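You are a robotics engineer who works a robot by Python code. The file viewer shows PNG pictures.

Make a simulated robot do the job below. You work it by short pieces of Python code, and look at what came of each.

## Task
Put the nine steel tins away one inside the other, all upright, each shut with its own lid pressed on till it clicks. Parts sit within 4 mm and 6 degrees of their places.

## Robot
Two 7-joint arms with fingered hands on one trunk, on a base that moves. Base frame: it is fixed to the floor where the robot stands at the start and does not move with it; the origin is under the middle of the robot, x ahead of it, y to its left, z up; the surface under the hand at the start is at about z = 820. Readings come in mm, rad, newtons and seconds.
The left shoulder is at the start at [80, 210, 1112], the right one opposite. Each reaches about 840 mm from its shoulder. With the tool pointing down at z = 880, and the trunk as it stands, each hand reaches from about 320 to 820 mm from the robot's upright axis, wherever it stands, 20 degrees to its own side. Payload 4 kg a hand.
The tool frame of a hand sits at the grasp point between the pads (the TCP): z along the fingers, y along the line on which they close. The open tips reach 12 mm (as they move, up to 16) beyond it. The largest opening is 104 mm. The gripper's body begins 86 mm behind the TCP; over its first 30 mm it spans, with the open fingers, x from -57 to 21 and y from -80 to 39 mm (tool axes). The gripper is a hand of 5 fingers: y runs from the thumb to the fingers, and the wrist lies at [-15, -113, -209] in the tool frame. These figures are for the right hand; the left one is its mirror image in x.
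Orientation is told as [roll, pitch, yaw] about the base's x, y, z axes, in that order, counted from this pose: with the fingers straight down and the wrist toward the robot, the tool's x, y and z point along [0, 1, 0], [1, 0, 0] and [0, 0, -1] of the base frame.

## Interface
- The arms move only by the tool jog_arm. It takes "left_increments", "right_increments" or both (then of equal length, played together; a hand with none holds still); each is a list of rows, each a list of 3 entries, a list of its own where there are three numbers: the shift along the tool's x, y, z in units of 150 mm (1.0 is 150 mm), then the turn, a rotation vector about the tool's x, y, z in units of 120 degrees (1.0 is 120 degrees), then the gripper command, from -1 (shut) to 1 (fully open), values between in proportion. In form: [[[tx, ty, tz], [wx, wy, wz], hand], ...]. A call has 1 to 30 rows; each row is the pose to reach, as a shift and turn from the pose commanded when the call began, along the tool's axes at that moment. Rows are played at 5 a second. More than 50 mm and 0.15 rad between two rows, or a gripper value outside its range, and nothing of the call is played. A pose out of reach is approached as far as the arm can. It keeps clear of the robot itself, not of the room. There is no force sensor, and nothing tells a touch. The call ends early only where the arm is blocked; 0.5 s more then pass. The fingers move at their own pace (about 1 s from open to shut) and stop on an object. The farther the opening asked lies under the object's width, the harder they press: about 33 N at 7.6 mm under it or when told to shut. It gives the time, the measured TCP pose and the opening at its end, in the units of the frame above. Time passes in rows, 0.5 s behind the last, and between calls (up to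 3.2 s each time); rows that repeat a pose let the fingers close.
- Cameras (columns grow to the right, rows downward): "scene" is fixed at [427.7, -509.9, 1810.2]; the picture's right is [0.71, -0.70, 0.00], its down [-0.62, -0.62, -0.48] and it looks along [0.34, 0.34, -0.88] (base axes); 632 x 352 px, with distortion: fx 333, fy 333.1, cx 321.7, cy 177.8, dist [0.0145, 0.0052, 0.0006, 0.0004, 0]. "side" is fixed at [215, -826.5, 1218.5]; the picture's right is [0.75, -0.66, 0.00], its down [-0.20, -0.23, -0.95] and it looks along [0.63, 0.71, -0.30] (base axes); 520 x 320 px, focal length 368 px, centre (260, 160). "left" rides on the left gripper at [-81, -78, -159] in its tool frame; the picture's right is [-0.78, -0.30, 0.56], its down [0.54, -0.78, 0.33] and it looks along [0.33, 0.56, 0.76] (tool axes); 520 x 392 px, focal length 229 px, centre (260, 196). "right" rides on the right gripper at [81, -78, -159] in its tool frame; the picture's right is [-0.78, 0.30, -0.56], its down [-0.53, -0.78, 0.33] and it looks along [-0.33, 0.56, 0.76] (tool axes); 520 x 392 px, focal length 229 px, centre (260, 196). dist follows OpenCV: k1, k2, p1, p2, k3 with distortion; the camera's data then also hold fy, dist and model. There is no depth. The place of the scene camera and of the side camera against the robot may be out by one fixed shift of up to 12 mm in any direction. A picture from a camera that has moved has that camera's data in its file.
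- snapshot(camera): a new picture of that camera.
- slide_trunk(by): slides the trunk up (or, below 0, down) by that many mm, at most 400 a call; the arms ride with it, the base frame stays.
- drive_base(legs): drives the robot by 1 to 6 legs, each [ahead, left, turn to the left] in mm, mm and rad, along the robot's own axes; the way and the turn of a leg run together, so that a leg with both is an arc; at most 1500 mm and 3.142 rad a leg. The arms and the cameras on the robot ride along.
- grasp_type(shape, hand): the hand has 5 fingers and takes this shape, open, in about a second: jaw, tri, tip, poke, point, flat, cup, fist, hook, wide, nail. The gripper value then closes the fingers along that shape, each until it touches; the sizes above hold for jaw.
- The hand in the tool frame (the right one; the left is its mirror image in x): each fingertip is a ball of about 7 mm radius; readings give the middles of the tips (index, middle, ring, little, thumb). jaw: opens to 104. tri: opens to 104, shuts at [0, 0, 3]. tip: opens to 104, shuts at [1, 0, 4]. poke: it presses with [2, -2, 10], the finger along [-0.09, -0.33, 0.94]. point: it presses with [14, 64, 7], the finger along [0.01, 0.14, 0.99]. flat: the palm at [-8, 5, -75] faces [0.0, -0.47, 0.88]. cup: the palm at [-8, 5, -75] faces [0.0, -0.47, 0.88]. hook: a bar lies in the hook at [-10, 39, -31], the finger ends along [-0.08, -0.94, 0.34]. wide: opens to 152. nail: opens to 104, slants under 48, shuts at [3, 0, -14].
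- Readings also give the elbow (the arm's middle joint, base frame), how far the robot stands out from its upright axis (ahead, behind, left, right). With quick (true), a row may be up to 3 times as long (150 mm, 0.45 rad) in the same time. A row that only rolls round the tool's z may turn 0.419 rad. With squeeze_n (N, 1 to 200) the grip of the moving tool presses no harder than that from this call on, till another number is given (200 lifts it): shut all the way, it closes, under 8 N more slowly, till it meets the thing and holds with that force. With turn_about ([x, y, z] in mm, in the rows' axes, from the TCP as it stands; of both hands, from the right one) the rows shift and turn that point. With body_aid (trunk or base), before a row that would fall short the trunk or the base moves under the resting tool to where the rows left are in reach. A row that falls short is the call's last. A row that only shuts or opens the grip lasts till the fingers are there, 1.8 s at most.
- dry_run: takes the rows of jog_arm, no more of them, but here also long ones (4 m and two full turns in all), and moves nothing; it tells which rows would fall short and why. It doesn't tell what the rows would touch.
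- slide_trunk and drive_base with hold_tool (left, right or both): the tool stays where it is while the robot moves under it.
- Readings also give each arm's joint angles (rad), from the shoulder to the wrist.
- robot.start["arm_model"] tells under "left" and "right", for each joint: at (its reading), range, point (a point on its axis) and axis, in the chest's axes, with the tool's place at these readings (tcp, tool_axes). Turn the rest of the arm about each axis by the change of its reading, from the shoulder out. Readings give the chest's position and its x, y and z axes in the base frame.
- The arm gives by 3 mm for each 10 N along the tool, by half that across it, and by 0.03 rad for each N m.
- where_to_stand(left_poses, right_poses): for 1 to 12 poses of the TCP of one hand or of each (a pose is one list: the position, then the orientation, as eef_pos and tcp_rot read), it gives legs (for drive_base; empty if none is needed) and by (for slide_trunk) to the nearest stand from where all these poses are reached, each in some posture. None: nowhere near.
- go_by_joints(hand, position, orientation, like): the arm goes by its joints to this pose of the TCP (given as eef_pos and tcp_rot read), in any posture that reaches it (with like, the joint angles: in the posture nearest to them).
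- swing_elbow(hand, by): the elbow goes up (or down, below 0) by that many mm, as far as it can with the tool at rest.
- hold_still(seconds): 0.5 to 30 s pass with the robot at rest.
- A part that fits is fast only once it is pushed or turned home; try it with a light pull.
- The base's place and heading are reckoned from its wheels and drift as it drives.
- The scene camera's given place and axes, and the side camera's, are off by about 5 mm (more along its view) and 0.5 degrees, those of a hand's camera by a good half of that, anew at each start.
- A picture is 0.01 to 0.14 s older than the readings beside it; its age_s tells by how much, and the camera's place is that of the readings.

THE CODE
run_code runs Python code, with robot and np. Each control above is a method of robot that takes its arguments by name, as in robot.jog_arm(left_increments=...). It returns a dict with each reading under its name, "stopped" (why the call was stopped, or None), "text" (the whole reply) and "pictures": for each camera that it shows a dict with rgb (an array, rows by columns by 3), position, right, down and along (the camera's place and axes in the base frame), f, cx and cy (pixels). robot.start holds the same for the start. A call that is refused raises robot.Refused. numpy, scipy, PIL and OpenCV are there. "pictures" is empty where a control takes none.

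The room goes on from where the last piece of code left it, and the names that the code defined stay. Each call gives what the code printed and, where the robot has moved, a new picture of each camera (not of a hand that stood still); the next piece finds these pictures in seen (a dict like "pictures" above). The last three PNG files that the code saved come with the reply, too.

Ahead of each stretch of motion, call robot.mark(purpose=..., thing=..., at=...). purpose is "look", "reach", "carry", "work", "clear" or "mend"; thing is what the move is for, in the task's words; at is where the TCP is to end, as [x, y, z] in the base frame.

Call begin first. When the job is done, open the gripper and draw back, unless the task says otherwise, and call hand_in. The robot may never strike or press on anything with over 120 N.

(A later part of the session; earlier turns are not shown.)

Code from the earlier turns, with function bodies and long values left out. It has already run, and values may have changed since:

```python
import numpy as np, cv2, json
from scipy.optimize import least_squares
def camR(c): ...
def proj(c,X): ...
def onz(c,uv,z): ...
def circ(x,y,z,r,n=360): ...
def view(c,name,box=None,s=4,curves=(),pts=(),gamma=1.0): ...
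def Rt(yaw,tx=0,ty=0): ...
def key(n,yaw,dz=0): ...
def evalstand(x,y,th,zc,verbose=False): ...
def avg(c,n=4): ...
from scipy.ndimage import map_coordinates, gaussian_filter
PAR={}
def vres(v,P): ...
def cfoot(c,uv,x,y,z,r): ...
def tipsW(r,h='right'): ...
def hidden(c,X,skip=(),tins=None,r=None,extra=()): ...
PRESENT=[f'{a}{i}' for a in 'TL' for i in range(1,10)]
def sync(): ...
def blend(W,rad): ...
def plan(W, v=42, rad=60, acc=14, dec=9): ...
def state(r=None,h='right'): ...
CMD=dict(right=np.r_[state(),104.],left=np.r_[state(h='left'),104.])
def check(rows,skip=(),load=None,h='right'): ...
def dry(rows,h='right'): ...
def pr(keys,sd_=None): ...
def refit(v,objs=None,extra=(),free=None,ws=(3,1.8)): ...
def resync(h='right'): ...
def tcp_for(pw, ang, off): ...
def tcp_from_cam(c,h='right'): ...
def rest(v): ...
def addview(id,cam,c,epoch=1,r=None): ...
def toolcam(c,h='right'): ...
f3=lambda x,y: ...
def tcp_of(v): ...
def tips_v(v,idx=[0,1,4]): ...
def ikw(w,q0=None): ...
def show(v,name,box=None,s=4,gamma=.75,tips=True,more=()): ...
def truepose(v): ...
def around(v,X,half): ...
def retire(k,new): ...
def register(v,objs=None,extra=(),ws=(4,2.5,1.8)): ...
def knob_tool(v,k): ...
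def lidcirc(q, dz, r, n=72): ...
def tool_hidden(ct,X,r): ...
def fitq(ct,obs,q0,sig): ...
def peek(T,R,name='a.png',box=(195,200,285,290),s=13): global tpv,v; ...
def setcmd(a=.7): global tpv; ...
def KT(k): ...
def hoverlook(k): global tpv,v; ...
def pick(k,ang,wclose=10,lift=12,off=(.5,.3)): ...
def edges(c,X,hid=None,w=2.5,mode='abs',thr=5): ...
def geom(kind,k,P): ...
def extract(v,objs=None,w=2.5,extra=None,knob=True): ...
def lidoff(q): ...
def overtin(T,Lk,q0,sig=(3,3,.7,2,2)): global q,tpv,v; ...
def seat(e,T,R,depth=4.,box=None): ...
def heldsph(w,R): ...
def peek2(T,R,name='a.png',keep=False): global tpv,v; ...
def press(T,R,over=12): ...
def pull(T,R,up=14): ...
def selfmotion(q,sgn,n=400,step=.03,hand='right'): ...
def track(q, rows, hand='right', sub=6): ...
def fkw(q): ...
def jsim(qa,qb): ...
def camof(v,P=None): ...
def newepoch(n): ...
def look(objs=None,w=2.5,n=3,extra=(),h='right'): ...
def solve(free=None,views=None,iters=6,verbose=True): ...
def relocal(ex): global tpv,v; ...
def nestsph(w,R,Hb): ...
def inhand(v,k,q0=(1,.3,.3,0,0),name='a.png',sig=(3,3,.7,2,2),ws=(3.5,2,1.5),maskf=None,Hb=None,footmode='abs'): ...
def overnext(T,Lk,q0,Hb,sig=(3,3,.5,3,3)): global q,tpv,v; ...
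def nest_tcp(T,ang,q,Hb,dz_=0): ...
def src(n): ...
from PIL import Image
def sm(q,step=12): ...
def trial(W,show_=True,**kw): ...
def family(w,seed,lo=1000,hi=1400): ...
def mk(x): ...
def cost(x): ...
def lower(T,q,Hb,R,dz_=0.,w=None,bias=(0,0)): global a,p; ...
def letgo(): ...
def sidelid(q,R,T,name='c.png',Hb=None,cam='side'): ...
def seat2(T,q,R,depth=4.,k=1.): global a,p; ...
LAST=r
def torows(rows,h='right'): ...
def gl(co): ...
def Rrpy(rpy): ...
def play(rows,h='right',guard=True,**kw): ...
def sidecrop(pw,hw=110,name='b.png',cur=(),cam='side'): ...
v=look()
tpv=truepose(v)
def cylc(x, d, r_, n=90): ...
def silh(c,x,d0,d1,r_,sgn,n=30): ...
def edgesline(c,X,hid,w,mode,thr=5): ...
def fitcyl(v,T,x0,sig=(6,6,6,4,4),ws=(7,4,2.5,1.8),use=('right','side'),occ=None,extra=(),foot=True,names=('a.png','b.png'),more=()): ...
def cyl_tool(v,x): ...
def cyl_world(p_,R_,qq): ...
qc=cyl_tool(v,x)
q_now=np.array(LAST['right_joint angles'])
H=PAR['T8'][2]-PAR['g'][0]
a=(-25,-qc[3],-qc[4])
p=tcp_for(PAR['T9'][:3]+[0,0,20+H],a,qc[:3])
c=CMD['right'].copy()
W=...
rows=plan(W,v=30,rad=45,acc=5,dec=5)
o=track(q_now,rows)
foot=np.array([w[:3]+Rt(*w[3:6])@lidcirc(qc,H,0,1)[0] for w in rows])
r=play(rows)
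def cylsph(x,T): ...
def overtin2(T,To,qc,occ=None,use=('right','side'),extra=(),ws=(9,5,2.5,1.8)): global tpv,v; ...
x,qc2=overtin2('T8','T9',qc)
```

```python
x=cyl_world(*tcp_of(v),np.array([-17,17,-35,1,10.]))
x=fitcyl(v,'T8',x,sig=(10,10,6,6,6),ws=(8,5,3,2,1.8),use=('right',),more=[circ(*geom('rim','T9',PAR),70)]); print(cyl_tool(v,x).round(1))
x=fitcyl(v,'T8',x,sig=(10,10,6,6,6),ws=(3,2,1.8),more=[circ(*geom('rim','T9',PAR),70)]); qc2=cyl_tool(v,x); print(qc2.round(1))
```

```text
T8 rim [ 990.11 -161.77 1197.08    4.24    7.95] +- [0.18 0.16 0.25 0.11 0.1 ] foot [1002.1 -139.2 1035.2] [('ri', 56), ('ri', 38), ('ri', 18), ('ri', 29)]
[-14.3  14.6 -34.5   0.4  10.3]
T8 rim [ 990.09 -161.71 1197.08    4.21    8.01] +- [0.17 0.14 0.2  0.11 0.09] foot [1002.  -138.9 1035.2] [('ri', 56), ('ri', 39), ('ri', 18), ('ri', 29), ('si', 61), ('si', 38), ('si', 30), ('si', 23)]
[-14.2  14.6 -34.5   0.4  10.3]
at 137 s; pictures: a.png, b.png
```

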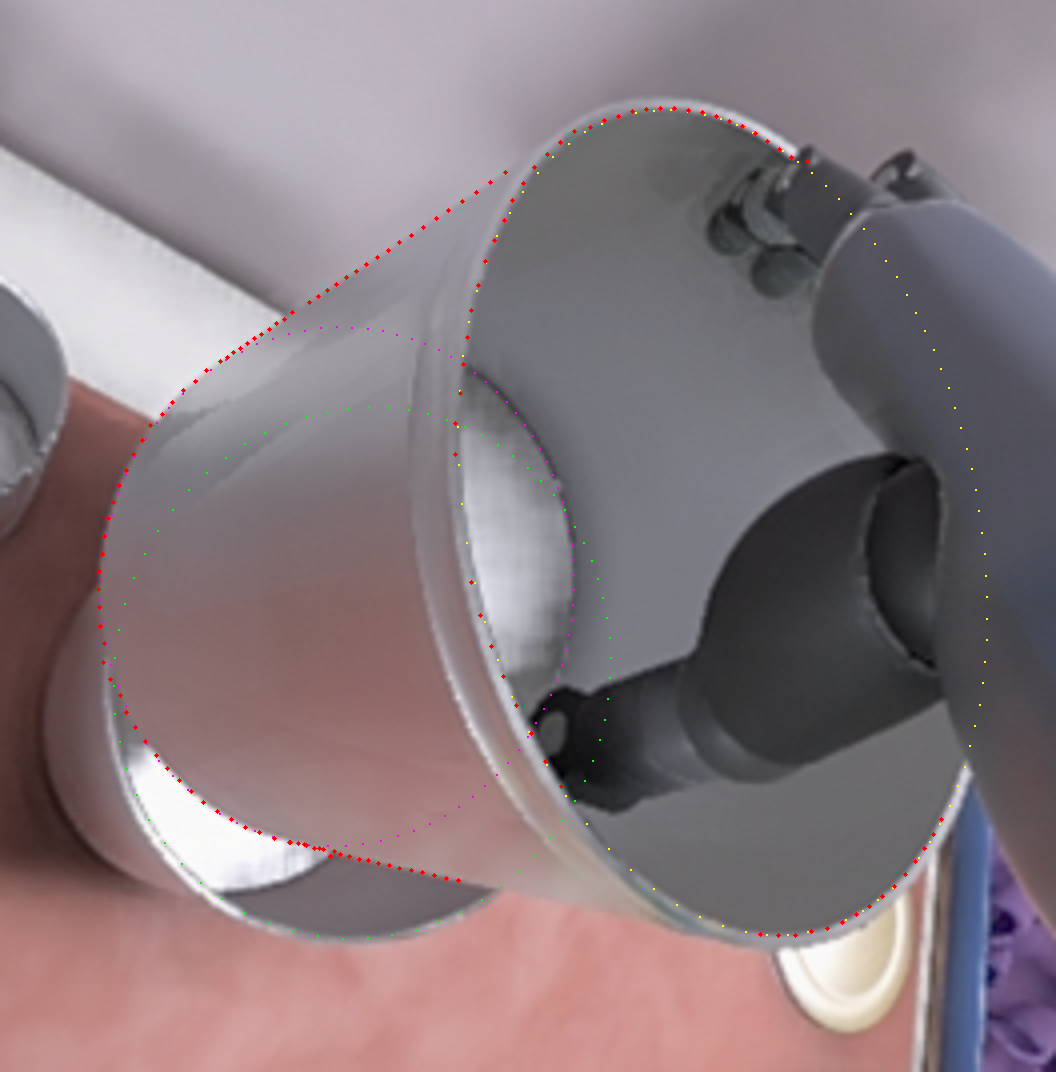

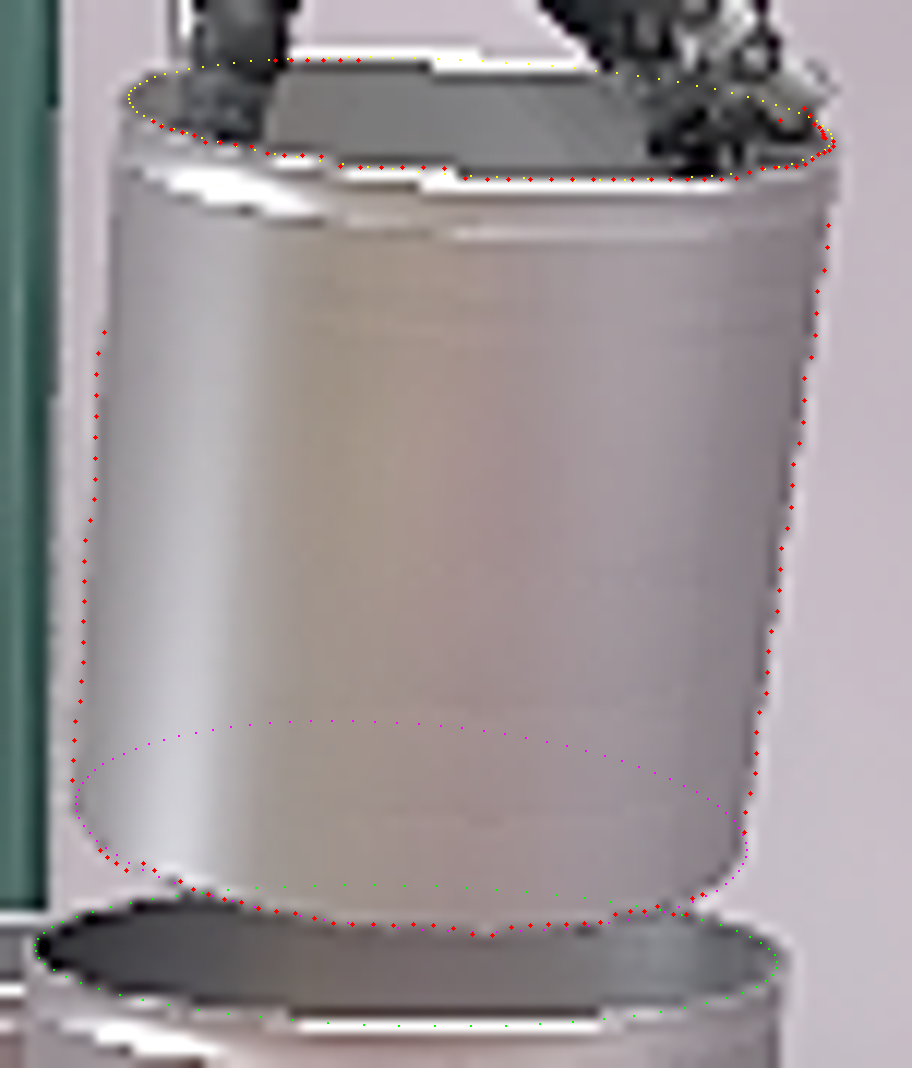

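```python
def plumb(T,To,qc,gap,n=None,yaw=None,k=1.):
    H=PAR[T][2]-PAR['g'][0]; c=CMD['right']; yw=c[3] if yaw is None else yaw
    at=(yw+tpv[3]-c[3],tpv[4]-k*(tpv[4]+qc[3]),tpv[5]-k*(tpv[5]+qc[4])); a_=(yw,c[4]+at[1]-tpv[4],c[5]+at[2]-tpv[5])
    mid=lidcirc(qc,H*.7,0,1)[0]; ft=lidcirc(qc,H,0,1)[0]; Rr=Rt(*at)
    return np.r_[PAR[To][:2]-(Rr@mid)[:2],PAR[To][2]+gap-(Rr@ft)[2],a_,c[6]]
setcmd(1.); w=plumb('T8','T9',qc2,10); print(w.round(1)); rows=plan([CMD['right'],w],v=20,acc=7,dec=6)
robot.mark(purpose='carry',thing='open tin 8 into tin 9 (counted from the smallest)',at=w[:3].round().tolist())
r=play(rows); print(r['right_fingertips']); x,qc3=overtin2('T8','T9',qc2)
```

```text
[ 971.3 -143.9 1149.5  -25.    -0.8  -10.7  150. ]
t 138.6 cmd [ 971.3 -143.9 1149.5  -25.    -0.8  -10.7  150. ] 
  meas-cmd [ 0.97 -0.26  0.57 -0.05  0.07  0.43] w 151.5 elbow [603.1, -197.5, 1305.0] chest z 1306.3
  q [0.433, 1.585, -1.351, 0.806, 0.85, -1.375, 0.745]
[[6.0, 81.8, -14.0], [-11.6, 83.1, -13.3], [-28.3, 82.9, -16.0], [-44.9, 77.5, -37.5], [0.4, -85.4, -16.9]]
obs {'rimT5': 47, 'rimoT5': 34} true-cmd [-0.5  1.4  0.2  0.1  0.1  0.4]
T8 rim [ 977.32 -158.79 1184.81    4.95    0.14] +- [0.63 0.3  0.4  0.33 0.15] foot [ 991.5 -158.4 1021.5] [('ri', 10), ('ri', 10), ('ri', 5), ('si', 29), ('si', 13), ('si', 9)]
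in tool [-18.   13.1 -32.2  -3.7  12.5] rim-axis [-3.7 -1.8] foot-rim [10.4 -1.4  9.3]
at 139 s; pictures: scene, right, side, c.png, a.png, b.png
```

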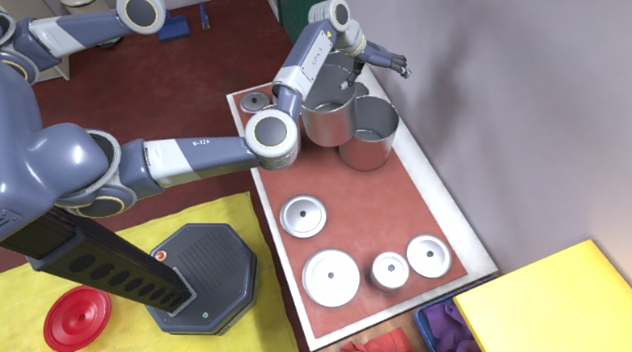

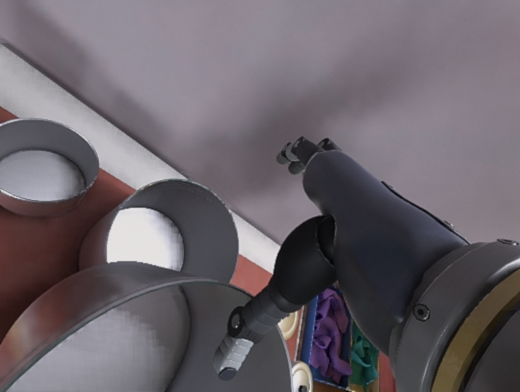

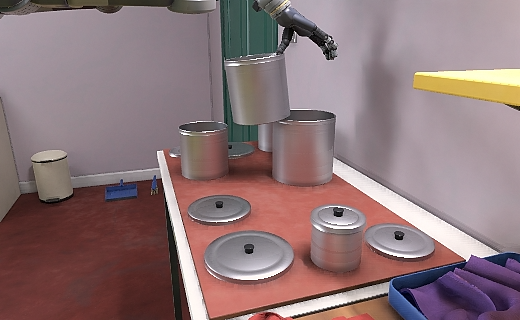

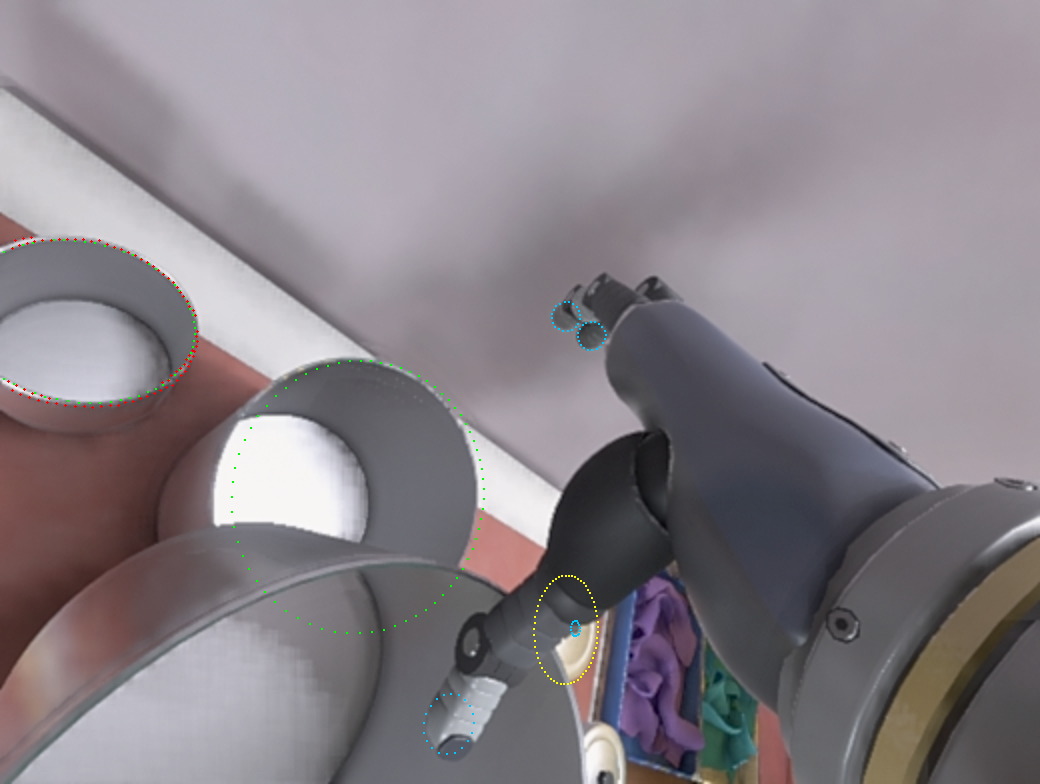

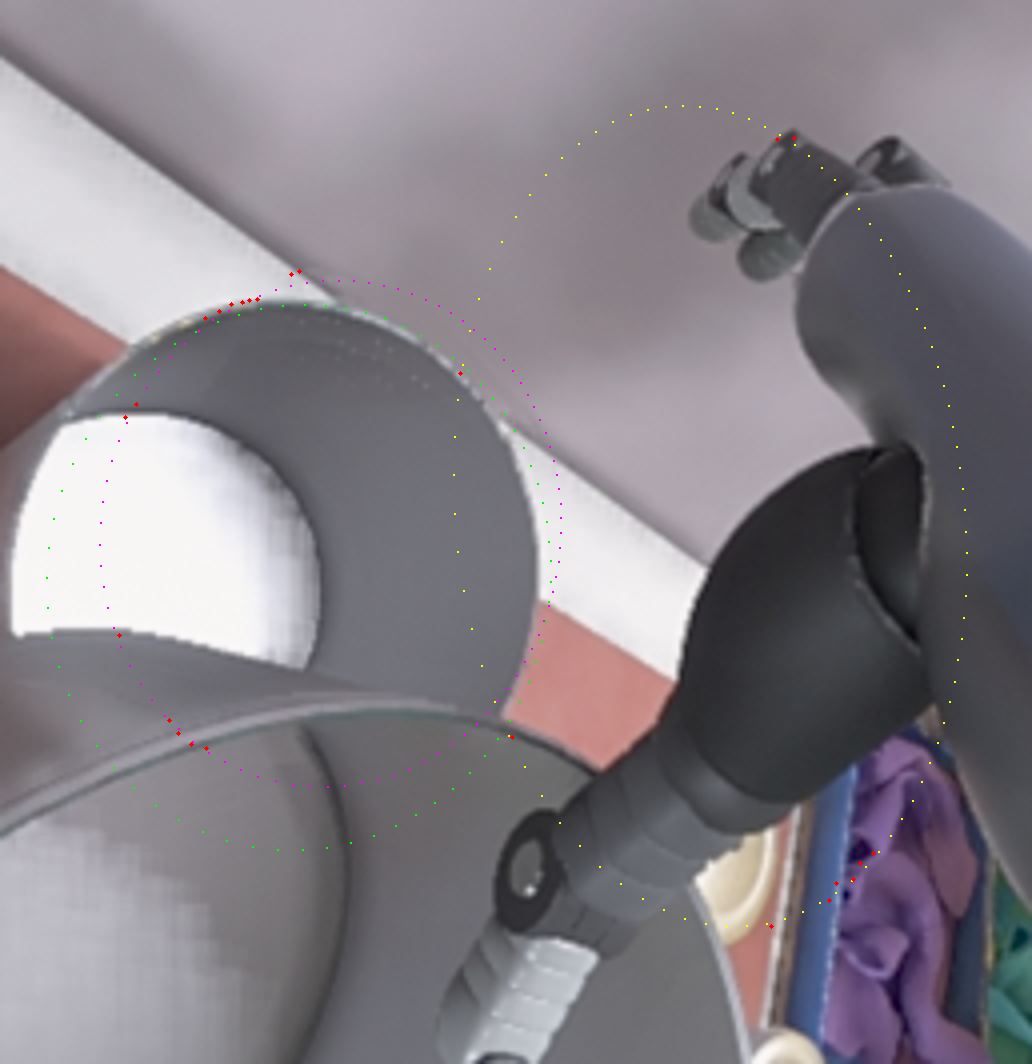

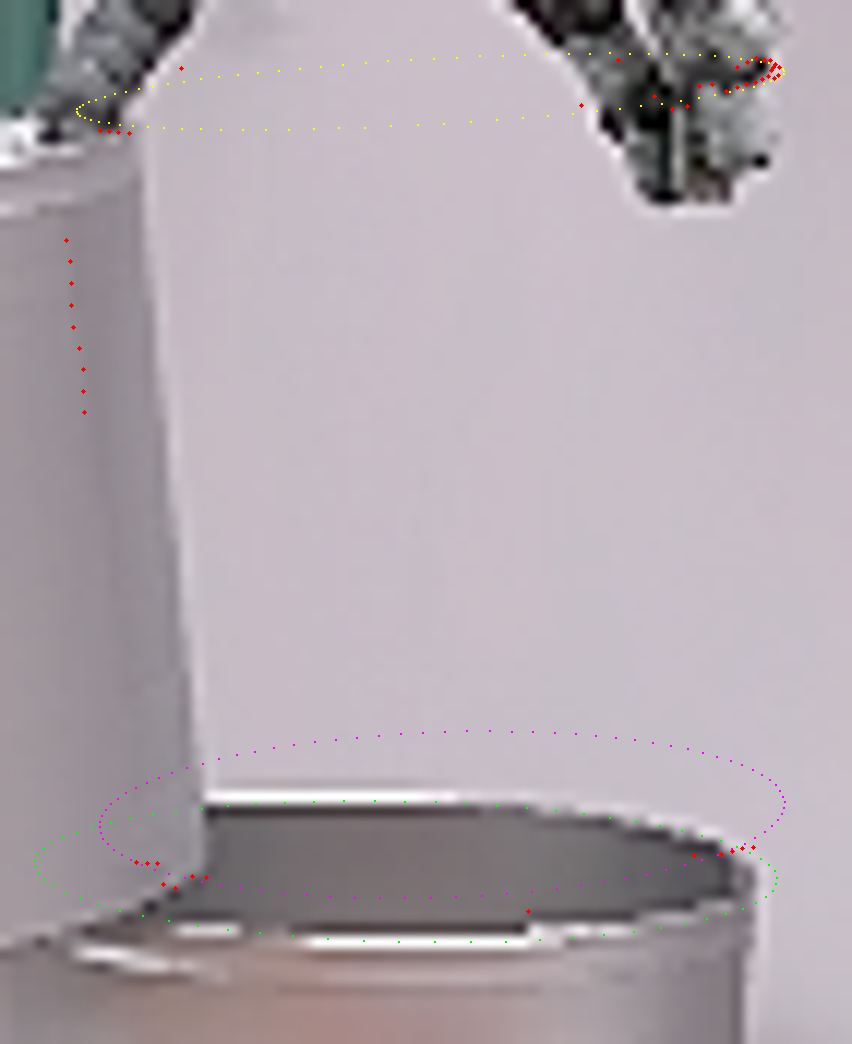

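```python
cs=avg('side',6); Image.fromarray(cs['rgb']).crop((160,0,360,200)).resize((1200,1200),Image.BICUBIC).save('a.png')
cs=avg('scene',6); im=cs['rgb'][0:190,230:430].astype(float); Image.fromarray((255*(im/255)**.8).astype(np.uint8)).resize((1200,1140),Image.BICUBIC).save('b.png')
cs=avg('left',3); Image.fromarray(cs['rgb']).resize((1040,784),Image.BICUBIC).save('c.png')
print(LAST['text'])
```

```text
time_s: 138.6
left_eef_pos: [855.1, 312.9, 1397.2]
left_tcp_rot: [0.003, 0.004, -0.005]
left_width: 103.8
left_shape: jaw
left_fingertips: [[-6.3, 58.3, 3.3], [10.5, 59.4, 4.2], [27.9, 59.3, -0.4], [43.5, 56.9, -19.0], [0.1, -59.2, 1.9]]
left_joint angles: [-0.342, 1.745, 0.398, 1.047, -0.627, -2.014, -0.222]
left_elbow: [619.2, 257.7, 1338.7]
right_eef_pos: [972.3, -144.2, 1150.1]
right_tcp_rot: [-0.179, -0.013, -0.436]
right_width: 151.5
right_shape: wide
right_fingertips: [[6.0, 81.8, -14.0], [-11.6, 83.1, -13.3], [-28.3, 82.9, -16.0], [-44.9, 77.5, -37.5], [0.4, -85.4, -16.9]]
right_joint angles: [0.433, 1.585, -1.351, 0.806, 0.85, -1.375, 0.745]
right_elbow: [603.1, -197.5, 1305.0]
right joints allow a turn about the tool's z of: [0.698, -1.222]
trunk travel left (down, up): [-677.0, 163.0]
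robot x, y, heading: [263.2, 160.7, -0.004]
stands out: [800.0, 270.0, 292.0, 420.0]
chest position: [262.8, 158.0, 1306.3]
chest axes: [[1.0, -0.0054, -0.0021], [0.0054, 1.0, 0.0005], [0.0021, -0.0005, 1.0]]
at 139 s; pictures: a.png, b.png, c.png
```

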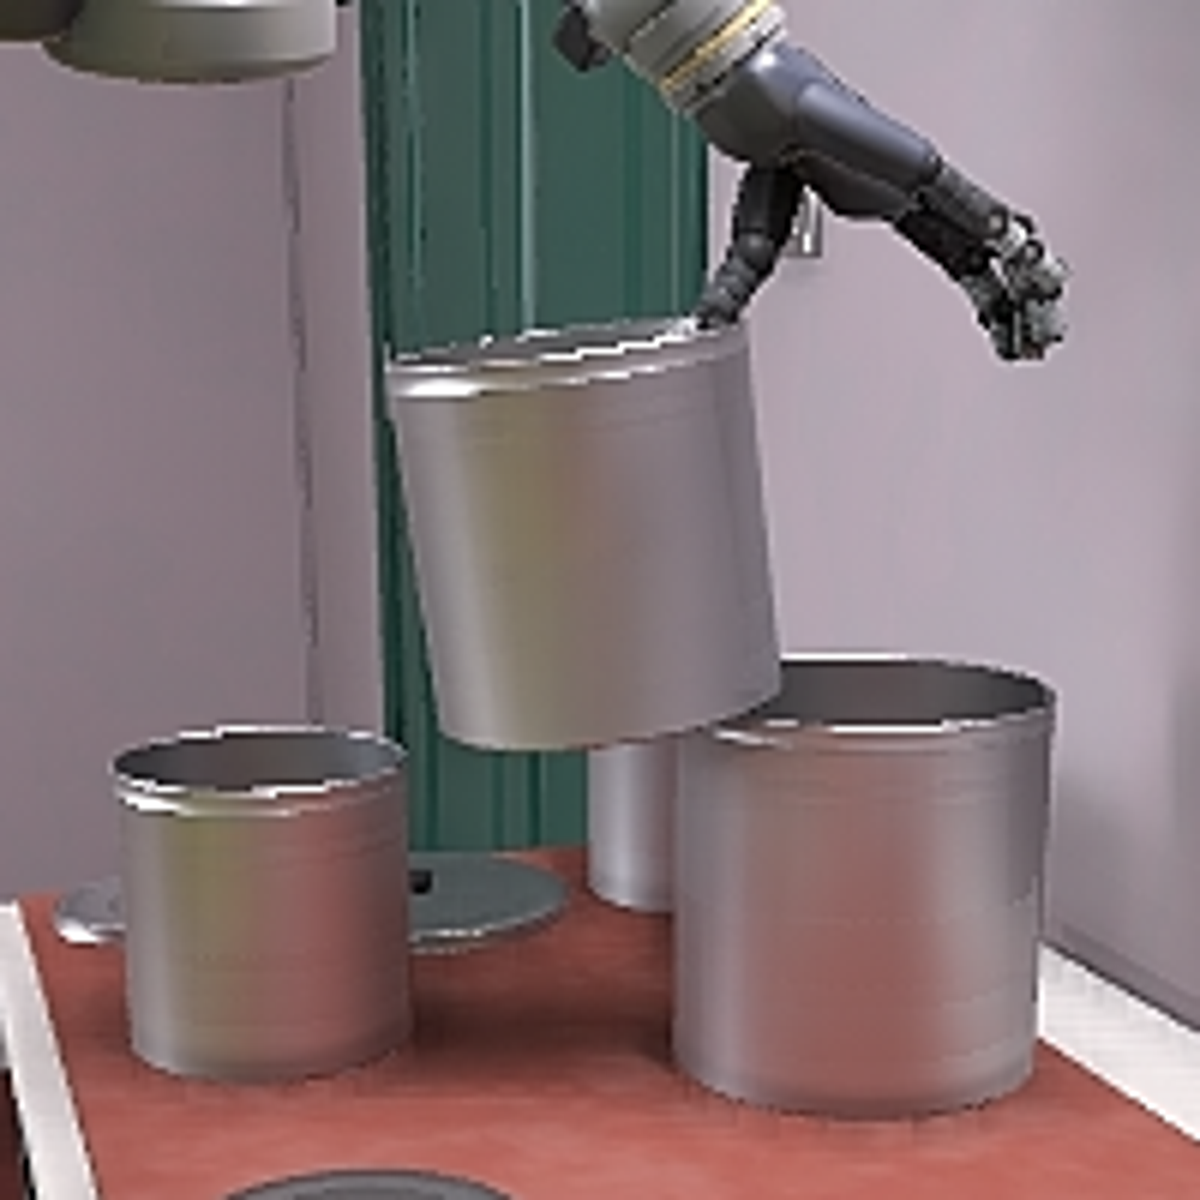

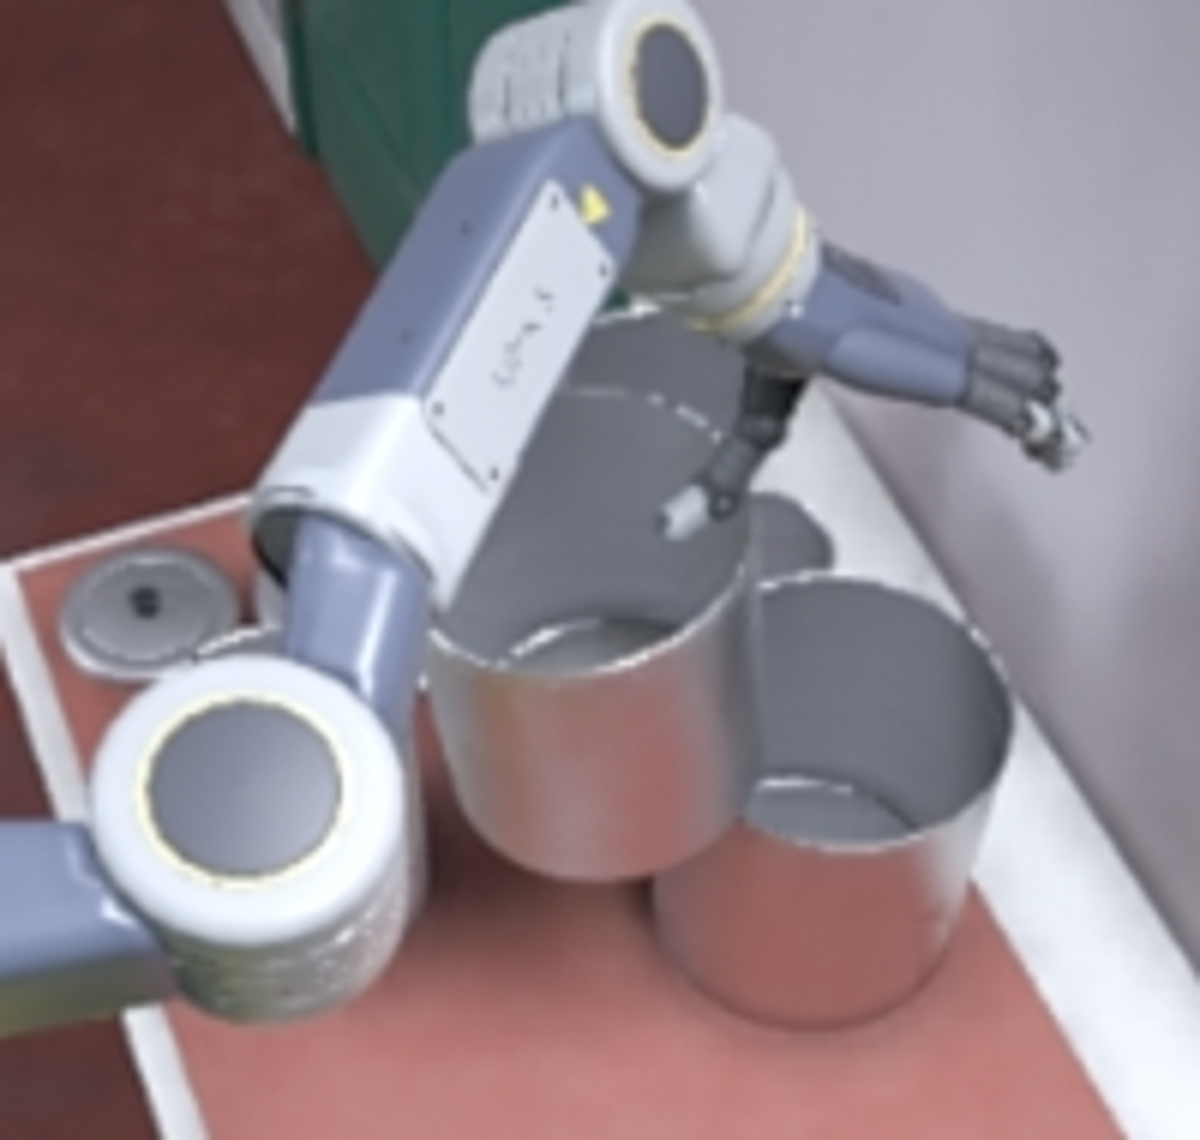

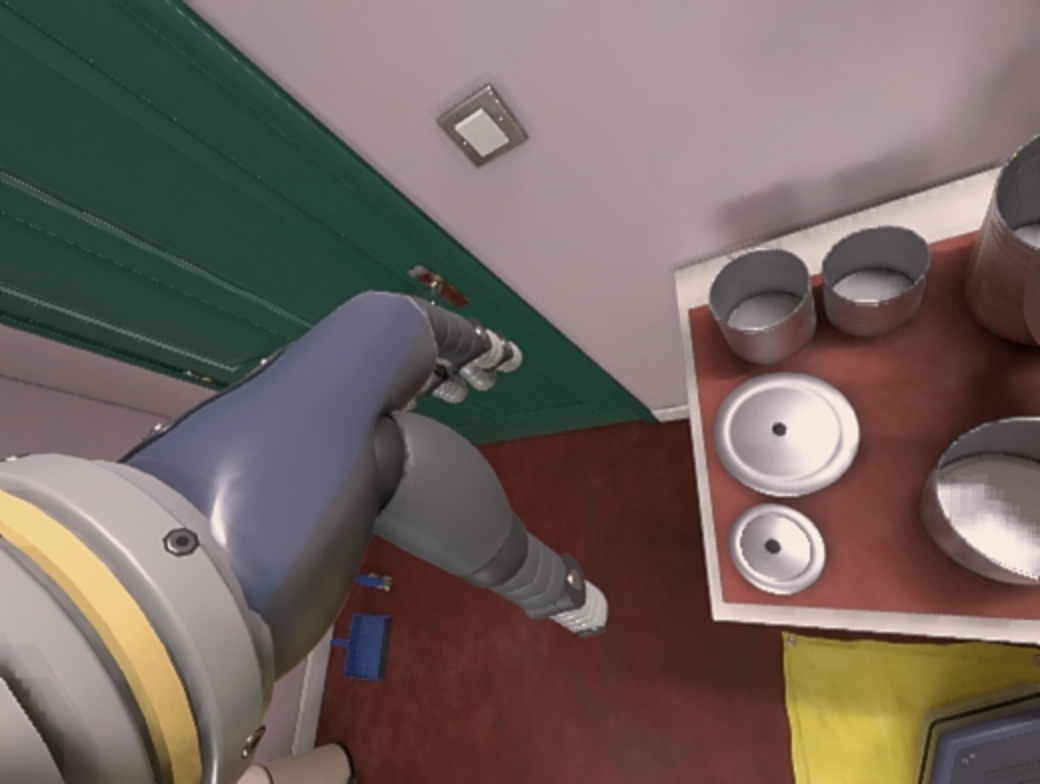

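```python
retire('T9','T9old')
v=look(); register(v,['T5','T6']); tpv=truepose(v); print(tpv.round(1),(tpv-CMD['right'][:6]).round(1))
cs=camof(dict(cam='side',c=avg('side',4))); cc=camof(dict(cam='scene',c=avg('scene',4)))
def ray(c,uv):
    a_=onz(c,np.array(uv,float),900.); a_=np.array(a_).ravel()[:3]
    if len(a_)==2: a_=np.r_[a_,900.]
    d_=a_-c['position']; return c['position'],d_/np.linalg.norm(d_)
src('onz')
def fit0(pts,x0,ri,H):
    def res(x):
        o=[]
        for c,kind,uv in pts:
            X={'rim':lambda:cylc(x,0,ri+1,720),'foot':lambda:cylc(x,H-2,ri+1.5,720),'s':lambda:np.r_[silh(c,x,0,H,ri+2.5,1,300),silh(c,x,0,H,ri+2.5,-1,300)]}[kind]()
            pp=proj(c,X); o+=[np.sqrt(((pp-u_)**2).sum(1).min()) for u_ in uv]
        return np.array(o)
    so=least_squares(res,x0,diff_step=1e-3); print(so.fun.round(1)); return so.x
S=lambda l:np.array(l)/6+[160,0]; Cn=lambda l:np.array(l)/6+[230,0]
pts=[(cs,'s',S([(395,420),(432,720),(752,380),(778,680)])),(cs,'foot',S([(480,746),(600,745),(720,722)])),(cs,'rim',S([(388,362),(745,322)])),
     (cc,'rim',Cn([(450,645),(550,673),(680,632),(745,550),(720,435),(655,398),(580,390)])),(cc,'foot',Cn([(500,858),(590,880),(700,850)]))]
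x=fit0(pts,np.array([870,-110,1175,5,-5.]),76.6,164); print(x.round(1))
x8=fitcyl(v,'T8',x,sig=(10,10,6,6,6),ws=(3,2,1.8),occ=[],use=('right','side','scene'),names=('a.png','b.png','c.png'))
```

```text
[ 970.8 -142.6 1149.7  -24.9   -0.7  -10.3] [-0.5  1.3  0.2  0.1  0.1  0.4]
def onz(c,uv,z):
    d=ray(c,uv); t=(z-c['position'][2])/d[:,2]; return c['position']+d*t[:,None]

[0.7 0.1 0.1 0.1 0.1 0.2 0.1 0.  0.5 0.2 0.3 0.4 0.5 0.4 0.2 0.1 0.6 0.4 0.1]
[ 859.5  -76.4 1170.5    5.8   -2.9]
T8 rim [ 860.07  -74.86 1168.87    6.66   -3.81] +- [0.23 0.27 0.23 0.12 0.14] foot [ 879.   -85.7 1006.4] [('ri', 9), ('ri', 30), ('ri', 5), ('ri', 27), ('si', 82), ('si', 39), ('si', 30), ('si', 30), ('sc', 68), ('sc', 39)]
at 139 s; pictures: a.png, b.png, c.png
```

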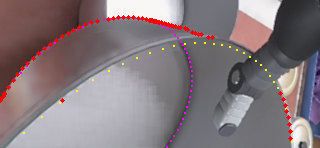

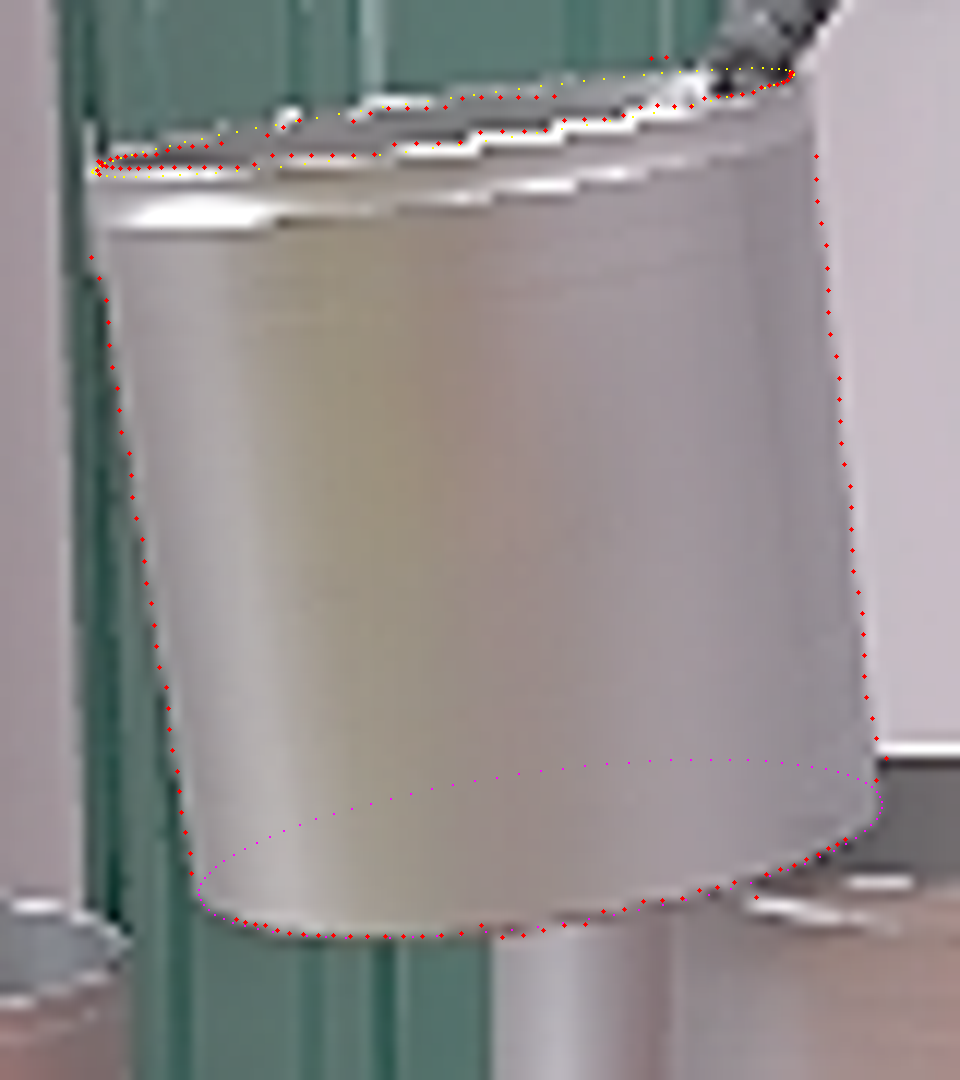

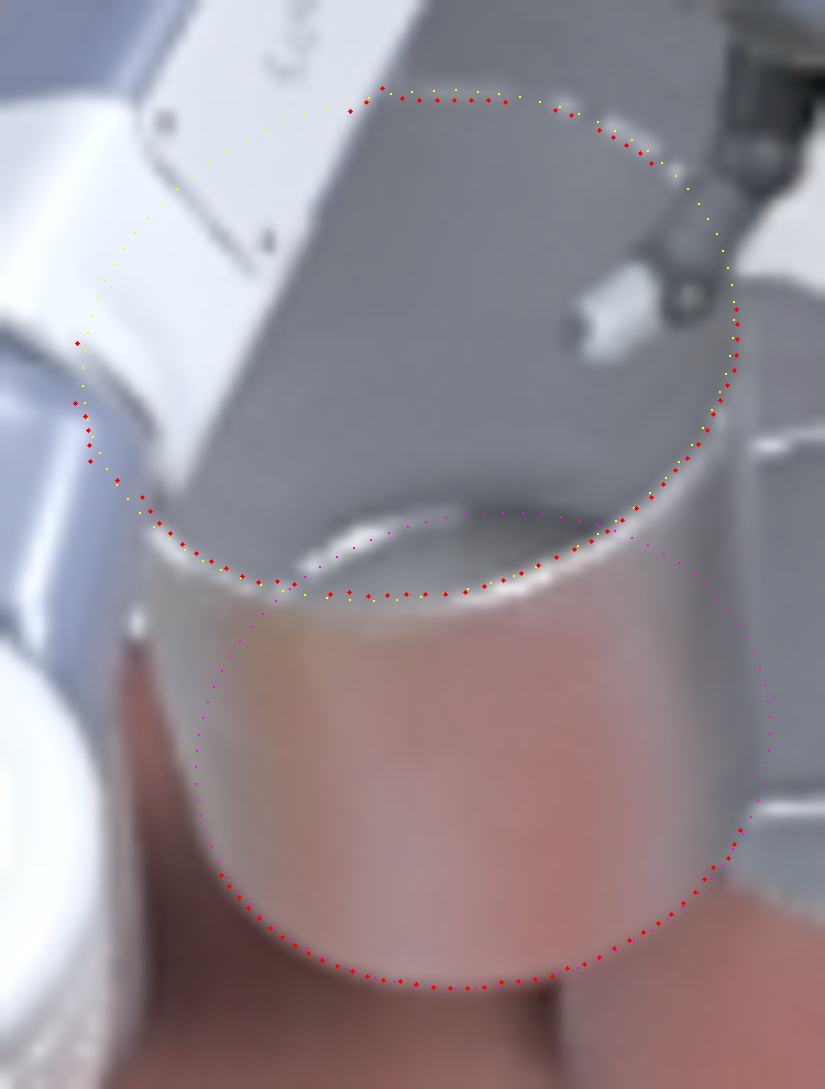

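```python
def ray(c,uv):
    uv=np.atleast_2d(np.array(uv,float)); K=np.array([[c['f'],0,c['cx']],[0,c.get('fy',c['f']),c['cy']],[0,0,1.]]); ds=np.array(c['dist'],float) if c.get('dist') is not None else np.zeros(5)
    n_=cv2.undistortPoints(uv[:,None],K,ds)[:,0]; d_=np.c_[n_,np.ones(len(n_))]@camR(c); return d_/np.linalg.norm(d_,axis=1)[:,None]
X_=np.array([[900,-100,950.]]); print(onz(cc,proj(cc,X_),950),onz(cs,proj(cs,X_),950))
x9=fitcyl(v,'T9',[976,-151,1012.2,0,0],sig=(8,8,.3,.1,.1),ws=(6,3,2,1.8),occ=[],extra=cylsph(x8,'T8'),use=('right','side','scene'),names=('a.png','b.png','c.png'))
PAR['T9'][:2]=x9[:2]; sync()
print('T8 in tool',cyl_tool(v,x8).round(1)); p_,R_=tcp_of(v)
Xr=(cylc(x8,0,76.6,360)-p_)@R_; i=np.argsort(np.abs(Xr[:,0]))[:6]; print(Xr[i].round(1))
ft=cylc(x8,164,0,1)[0]; print('foot - T9',(ft-x9[:3]).round(1),np.linalg.norm((ft-x9[:3])[:2]))
```

```text
[[ 900. -100.  950.]] [[ 900. -100.  950.]]
T9 rim [ 979.09 -150.5  1012.17   -0.06   -0.13] +- [0.28 0.27 0.22 0.13 0.13] foot [ 978.9 -150.9  828.8] [('ri', 59), ('ri', 21), ('ri', 30), ('si', 75), ('si', 39), ('si', 30), ('si', 28), ('sc', 69), ('sc', 39)]
T8 in tool [  10.9 -128.7  -23.    -6.9    9.6]
[[  -0.2 -203.7  -11.9]
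 [  -0.3  -53.3  -30.4]
 [   1.   -53.2  -30.7]
 [   1.1 -203.9  -12.1]
 [  -1.5 -203.5  -11.7]
 [  -1.6  -53.5  -30.2]]
foot - T9 [-100.    64.8   -5.8] 119.2086655723745
at 139 s; pictures: a.png, b.png, c.png
```

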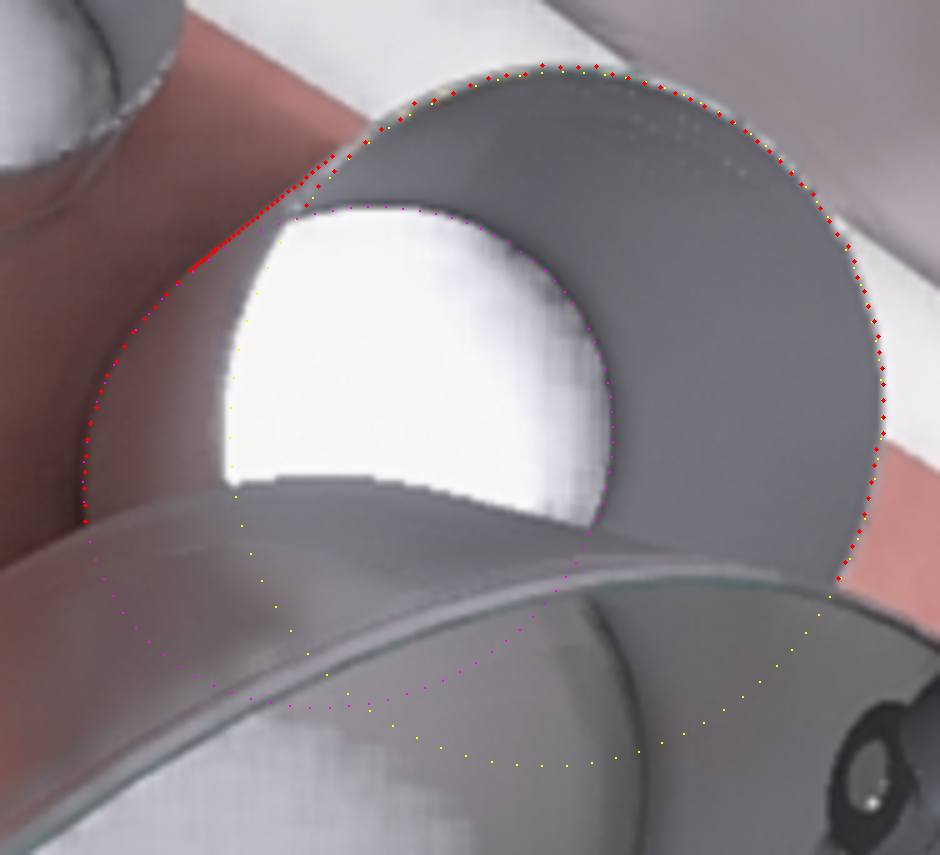

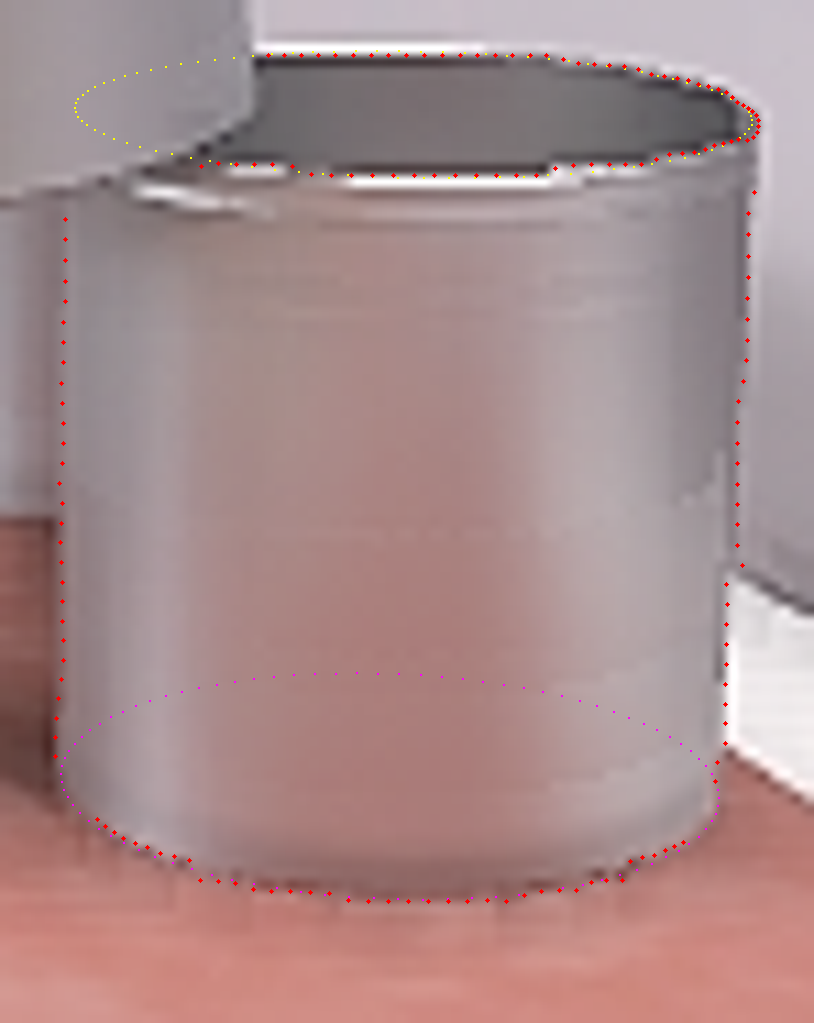

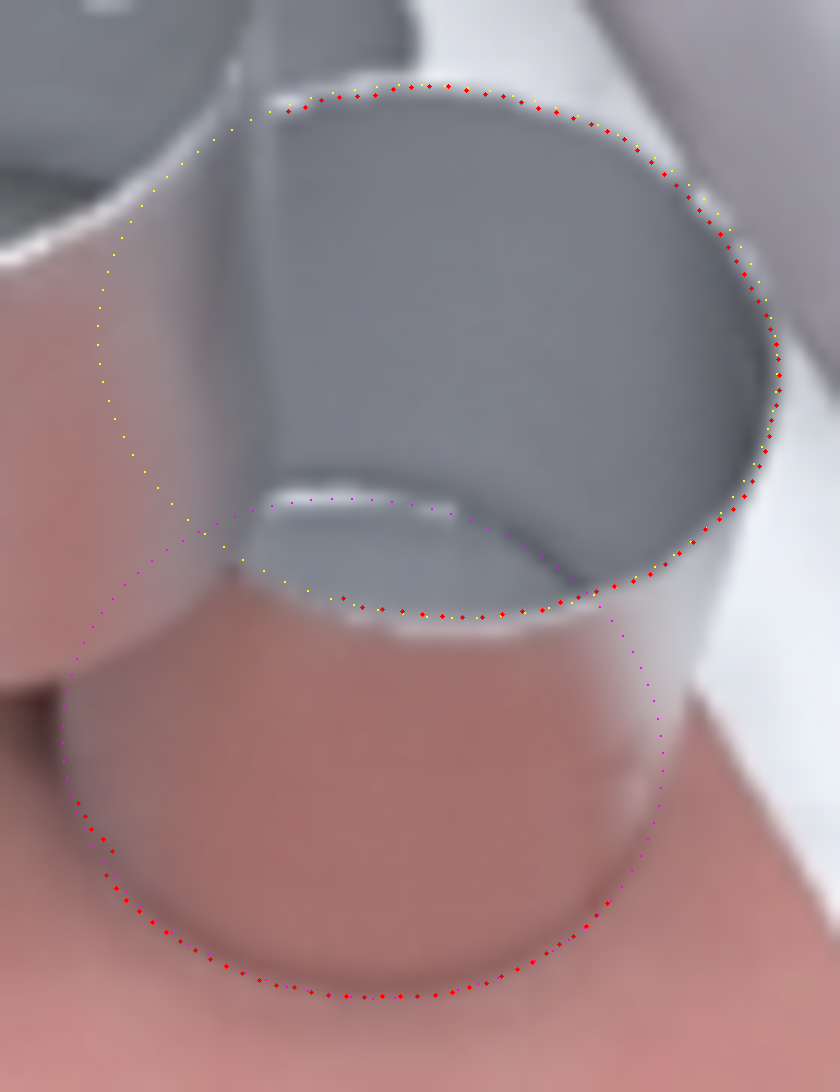

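```python
setcmd(1.); c=CMD['right'].copy(); Ct=np.array([0,-53.3,-30.4]); Cw=c[:3]+Rt(*c[3:6])@Ct
rows=[]
for s_ in (.1,.28,.5,.72,.9,1):
    a_=c[3:6]+(np.array([-33,0,0])-c[3:6])*s_; rows.append([*tcp_for(Cw-[0,0,1.5*s_],a_,Ct),*a_,150-60*s_])
rows=np.array(rows); print(rows.round(1))
robot.mark(purpose='mend',thing='tin 8, which slipped and leans on the rim of tin 9: pinch its wall',at=rows[-1,:3].round().tolist())
r=play(rows); print(r['right_fingertips'])
v=look(); register(v,['T5','T6']); tpv=truepose(v)
x8=fitcyl(v,'T8',x8+[9,-6,0,-3,2],sig=(10,10,6,6,6),ws=(9,6,3,2,1.8),occ=[],use=('side','scene','right'),names=('a.png','c.png'))
sidecrop(tpv[:3]+[-20,10,10],120)
p_,R_=tcp_of(v); Xr=(cylc(x8,0,76.6,360)-p_)@R_; i=np.where((np.abs(Xr[:,0])<1)&(Xr[:,1]>-120))[0]; print(cyl_tool(v,x8).round(1),Xr[i].round(1))
```

```text
[[ 970.6 -142.7 1149.4  -25.8   -0.7   -9.6  144. ]
 [ 970.3 -143.  1148.8  -27.2   -0.6   -7.7  133.2]
 [ 969.9 -143.2 1148.2  -29.    -0.4   -5.3  120. ]
 [ 969.6 -143.5 1147.6  -30.8   -0.2   -3.   106.8]
 [ 969.3 -143.7 1147.2  -32.2   -0.1   -1.1   96. ]
 [ 969.2 -143.9 1146.9  -33.     0.     0.    90. ]]
t 140.4 cmd [ 969.2 -143.9 1146.9  -33.     0.     0.    90. ] 
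  meas-cmd [ 0.3  -2.43 -0.14 -0.    0.06  0.29] w 143.5 elbow [593.5, -210.4, 1292.2] chest z 1306.3
  q [0.496, 1.546, -1.281, 0.862, 0.857, -1.367, 0.916]
[[6.3, 75.6, -9.1], [-10.7, 77.3, -9.3], [-27.9, 73.7, -8.7], [-43.0, 69.3, -30.2], [-0.2, -75.1, -9.2]]
T8 rim [ 867.96  -80.11 1169.19    3.49   -2.21] +- [0.11 0.25 0.25 0.09 0.15] foot [ 877.9  -86.4 1005.7] [('si', 84), ('si', 31), ('si', 19), ('si', 22), ('sc', 52), ('sc', 38), ('ri', 31), ('ri', 30), ('ri', 27), ('ri', 30)]
[  -1.5 -120.6  -22.5   -4.3   -0.1] [[ -0.6 -44.2 -28.3]
 [  0.8 -44.2 -28.3]]
at 144 s; pictures: scene, right, side, a.png, c.png, b.png
```

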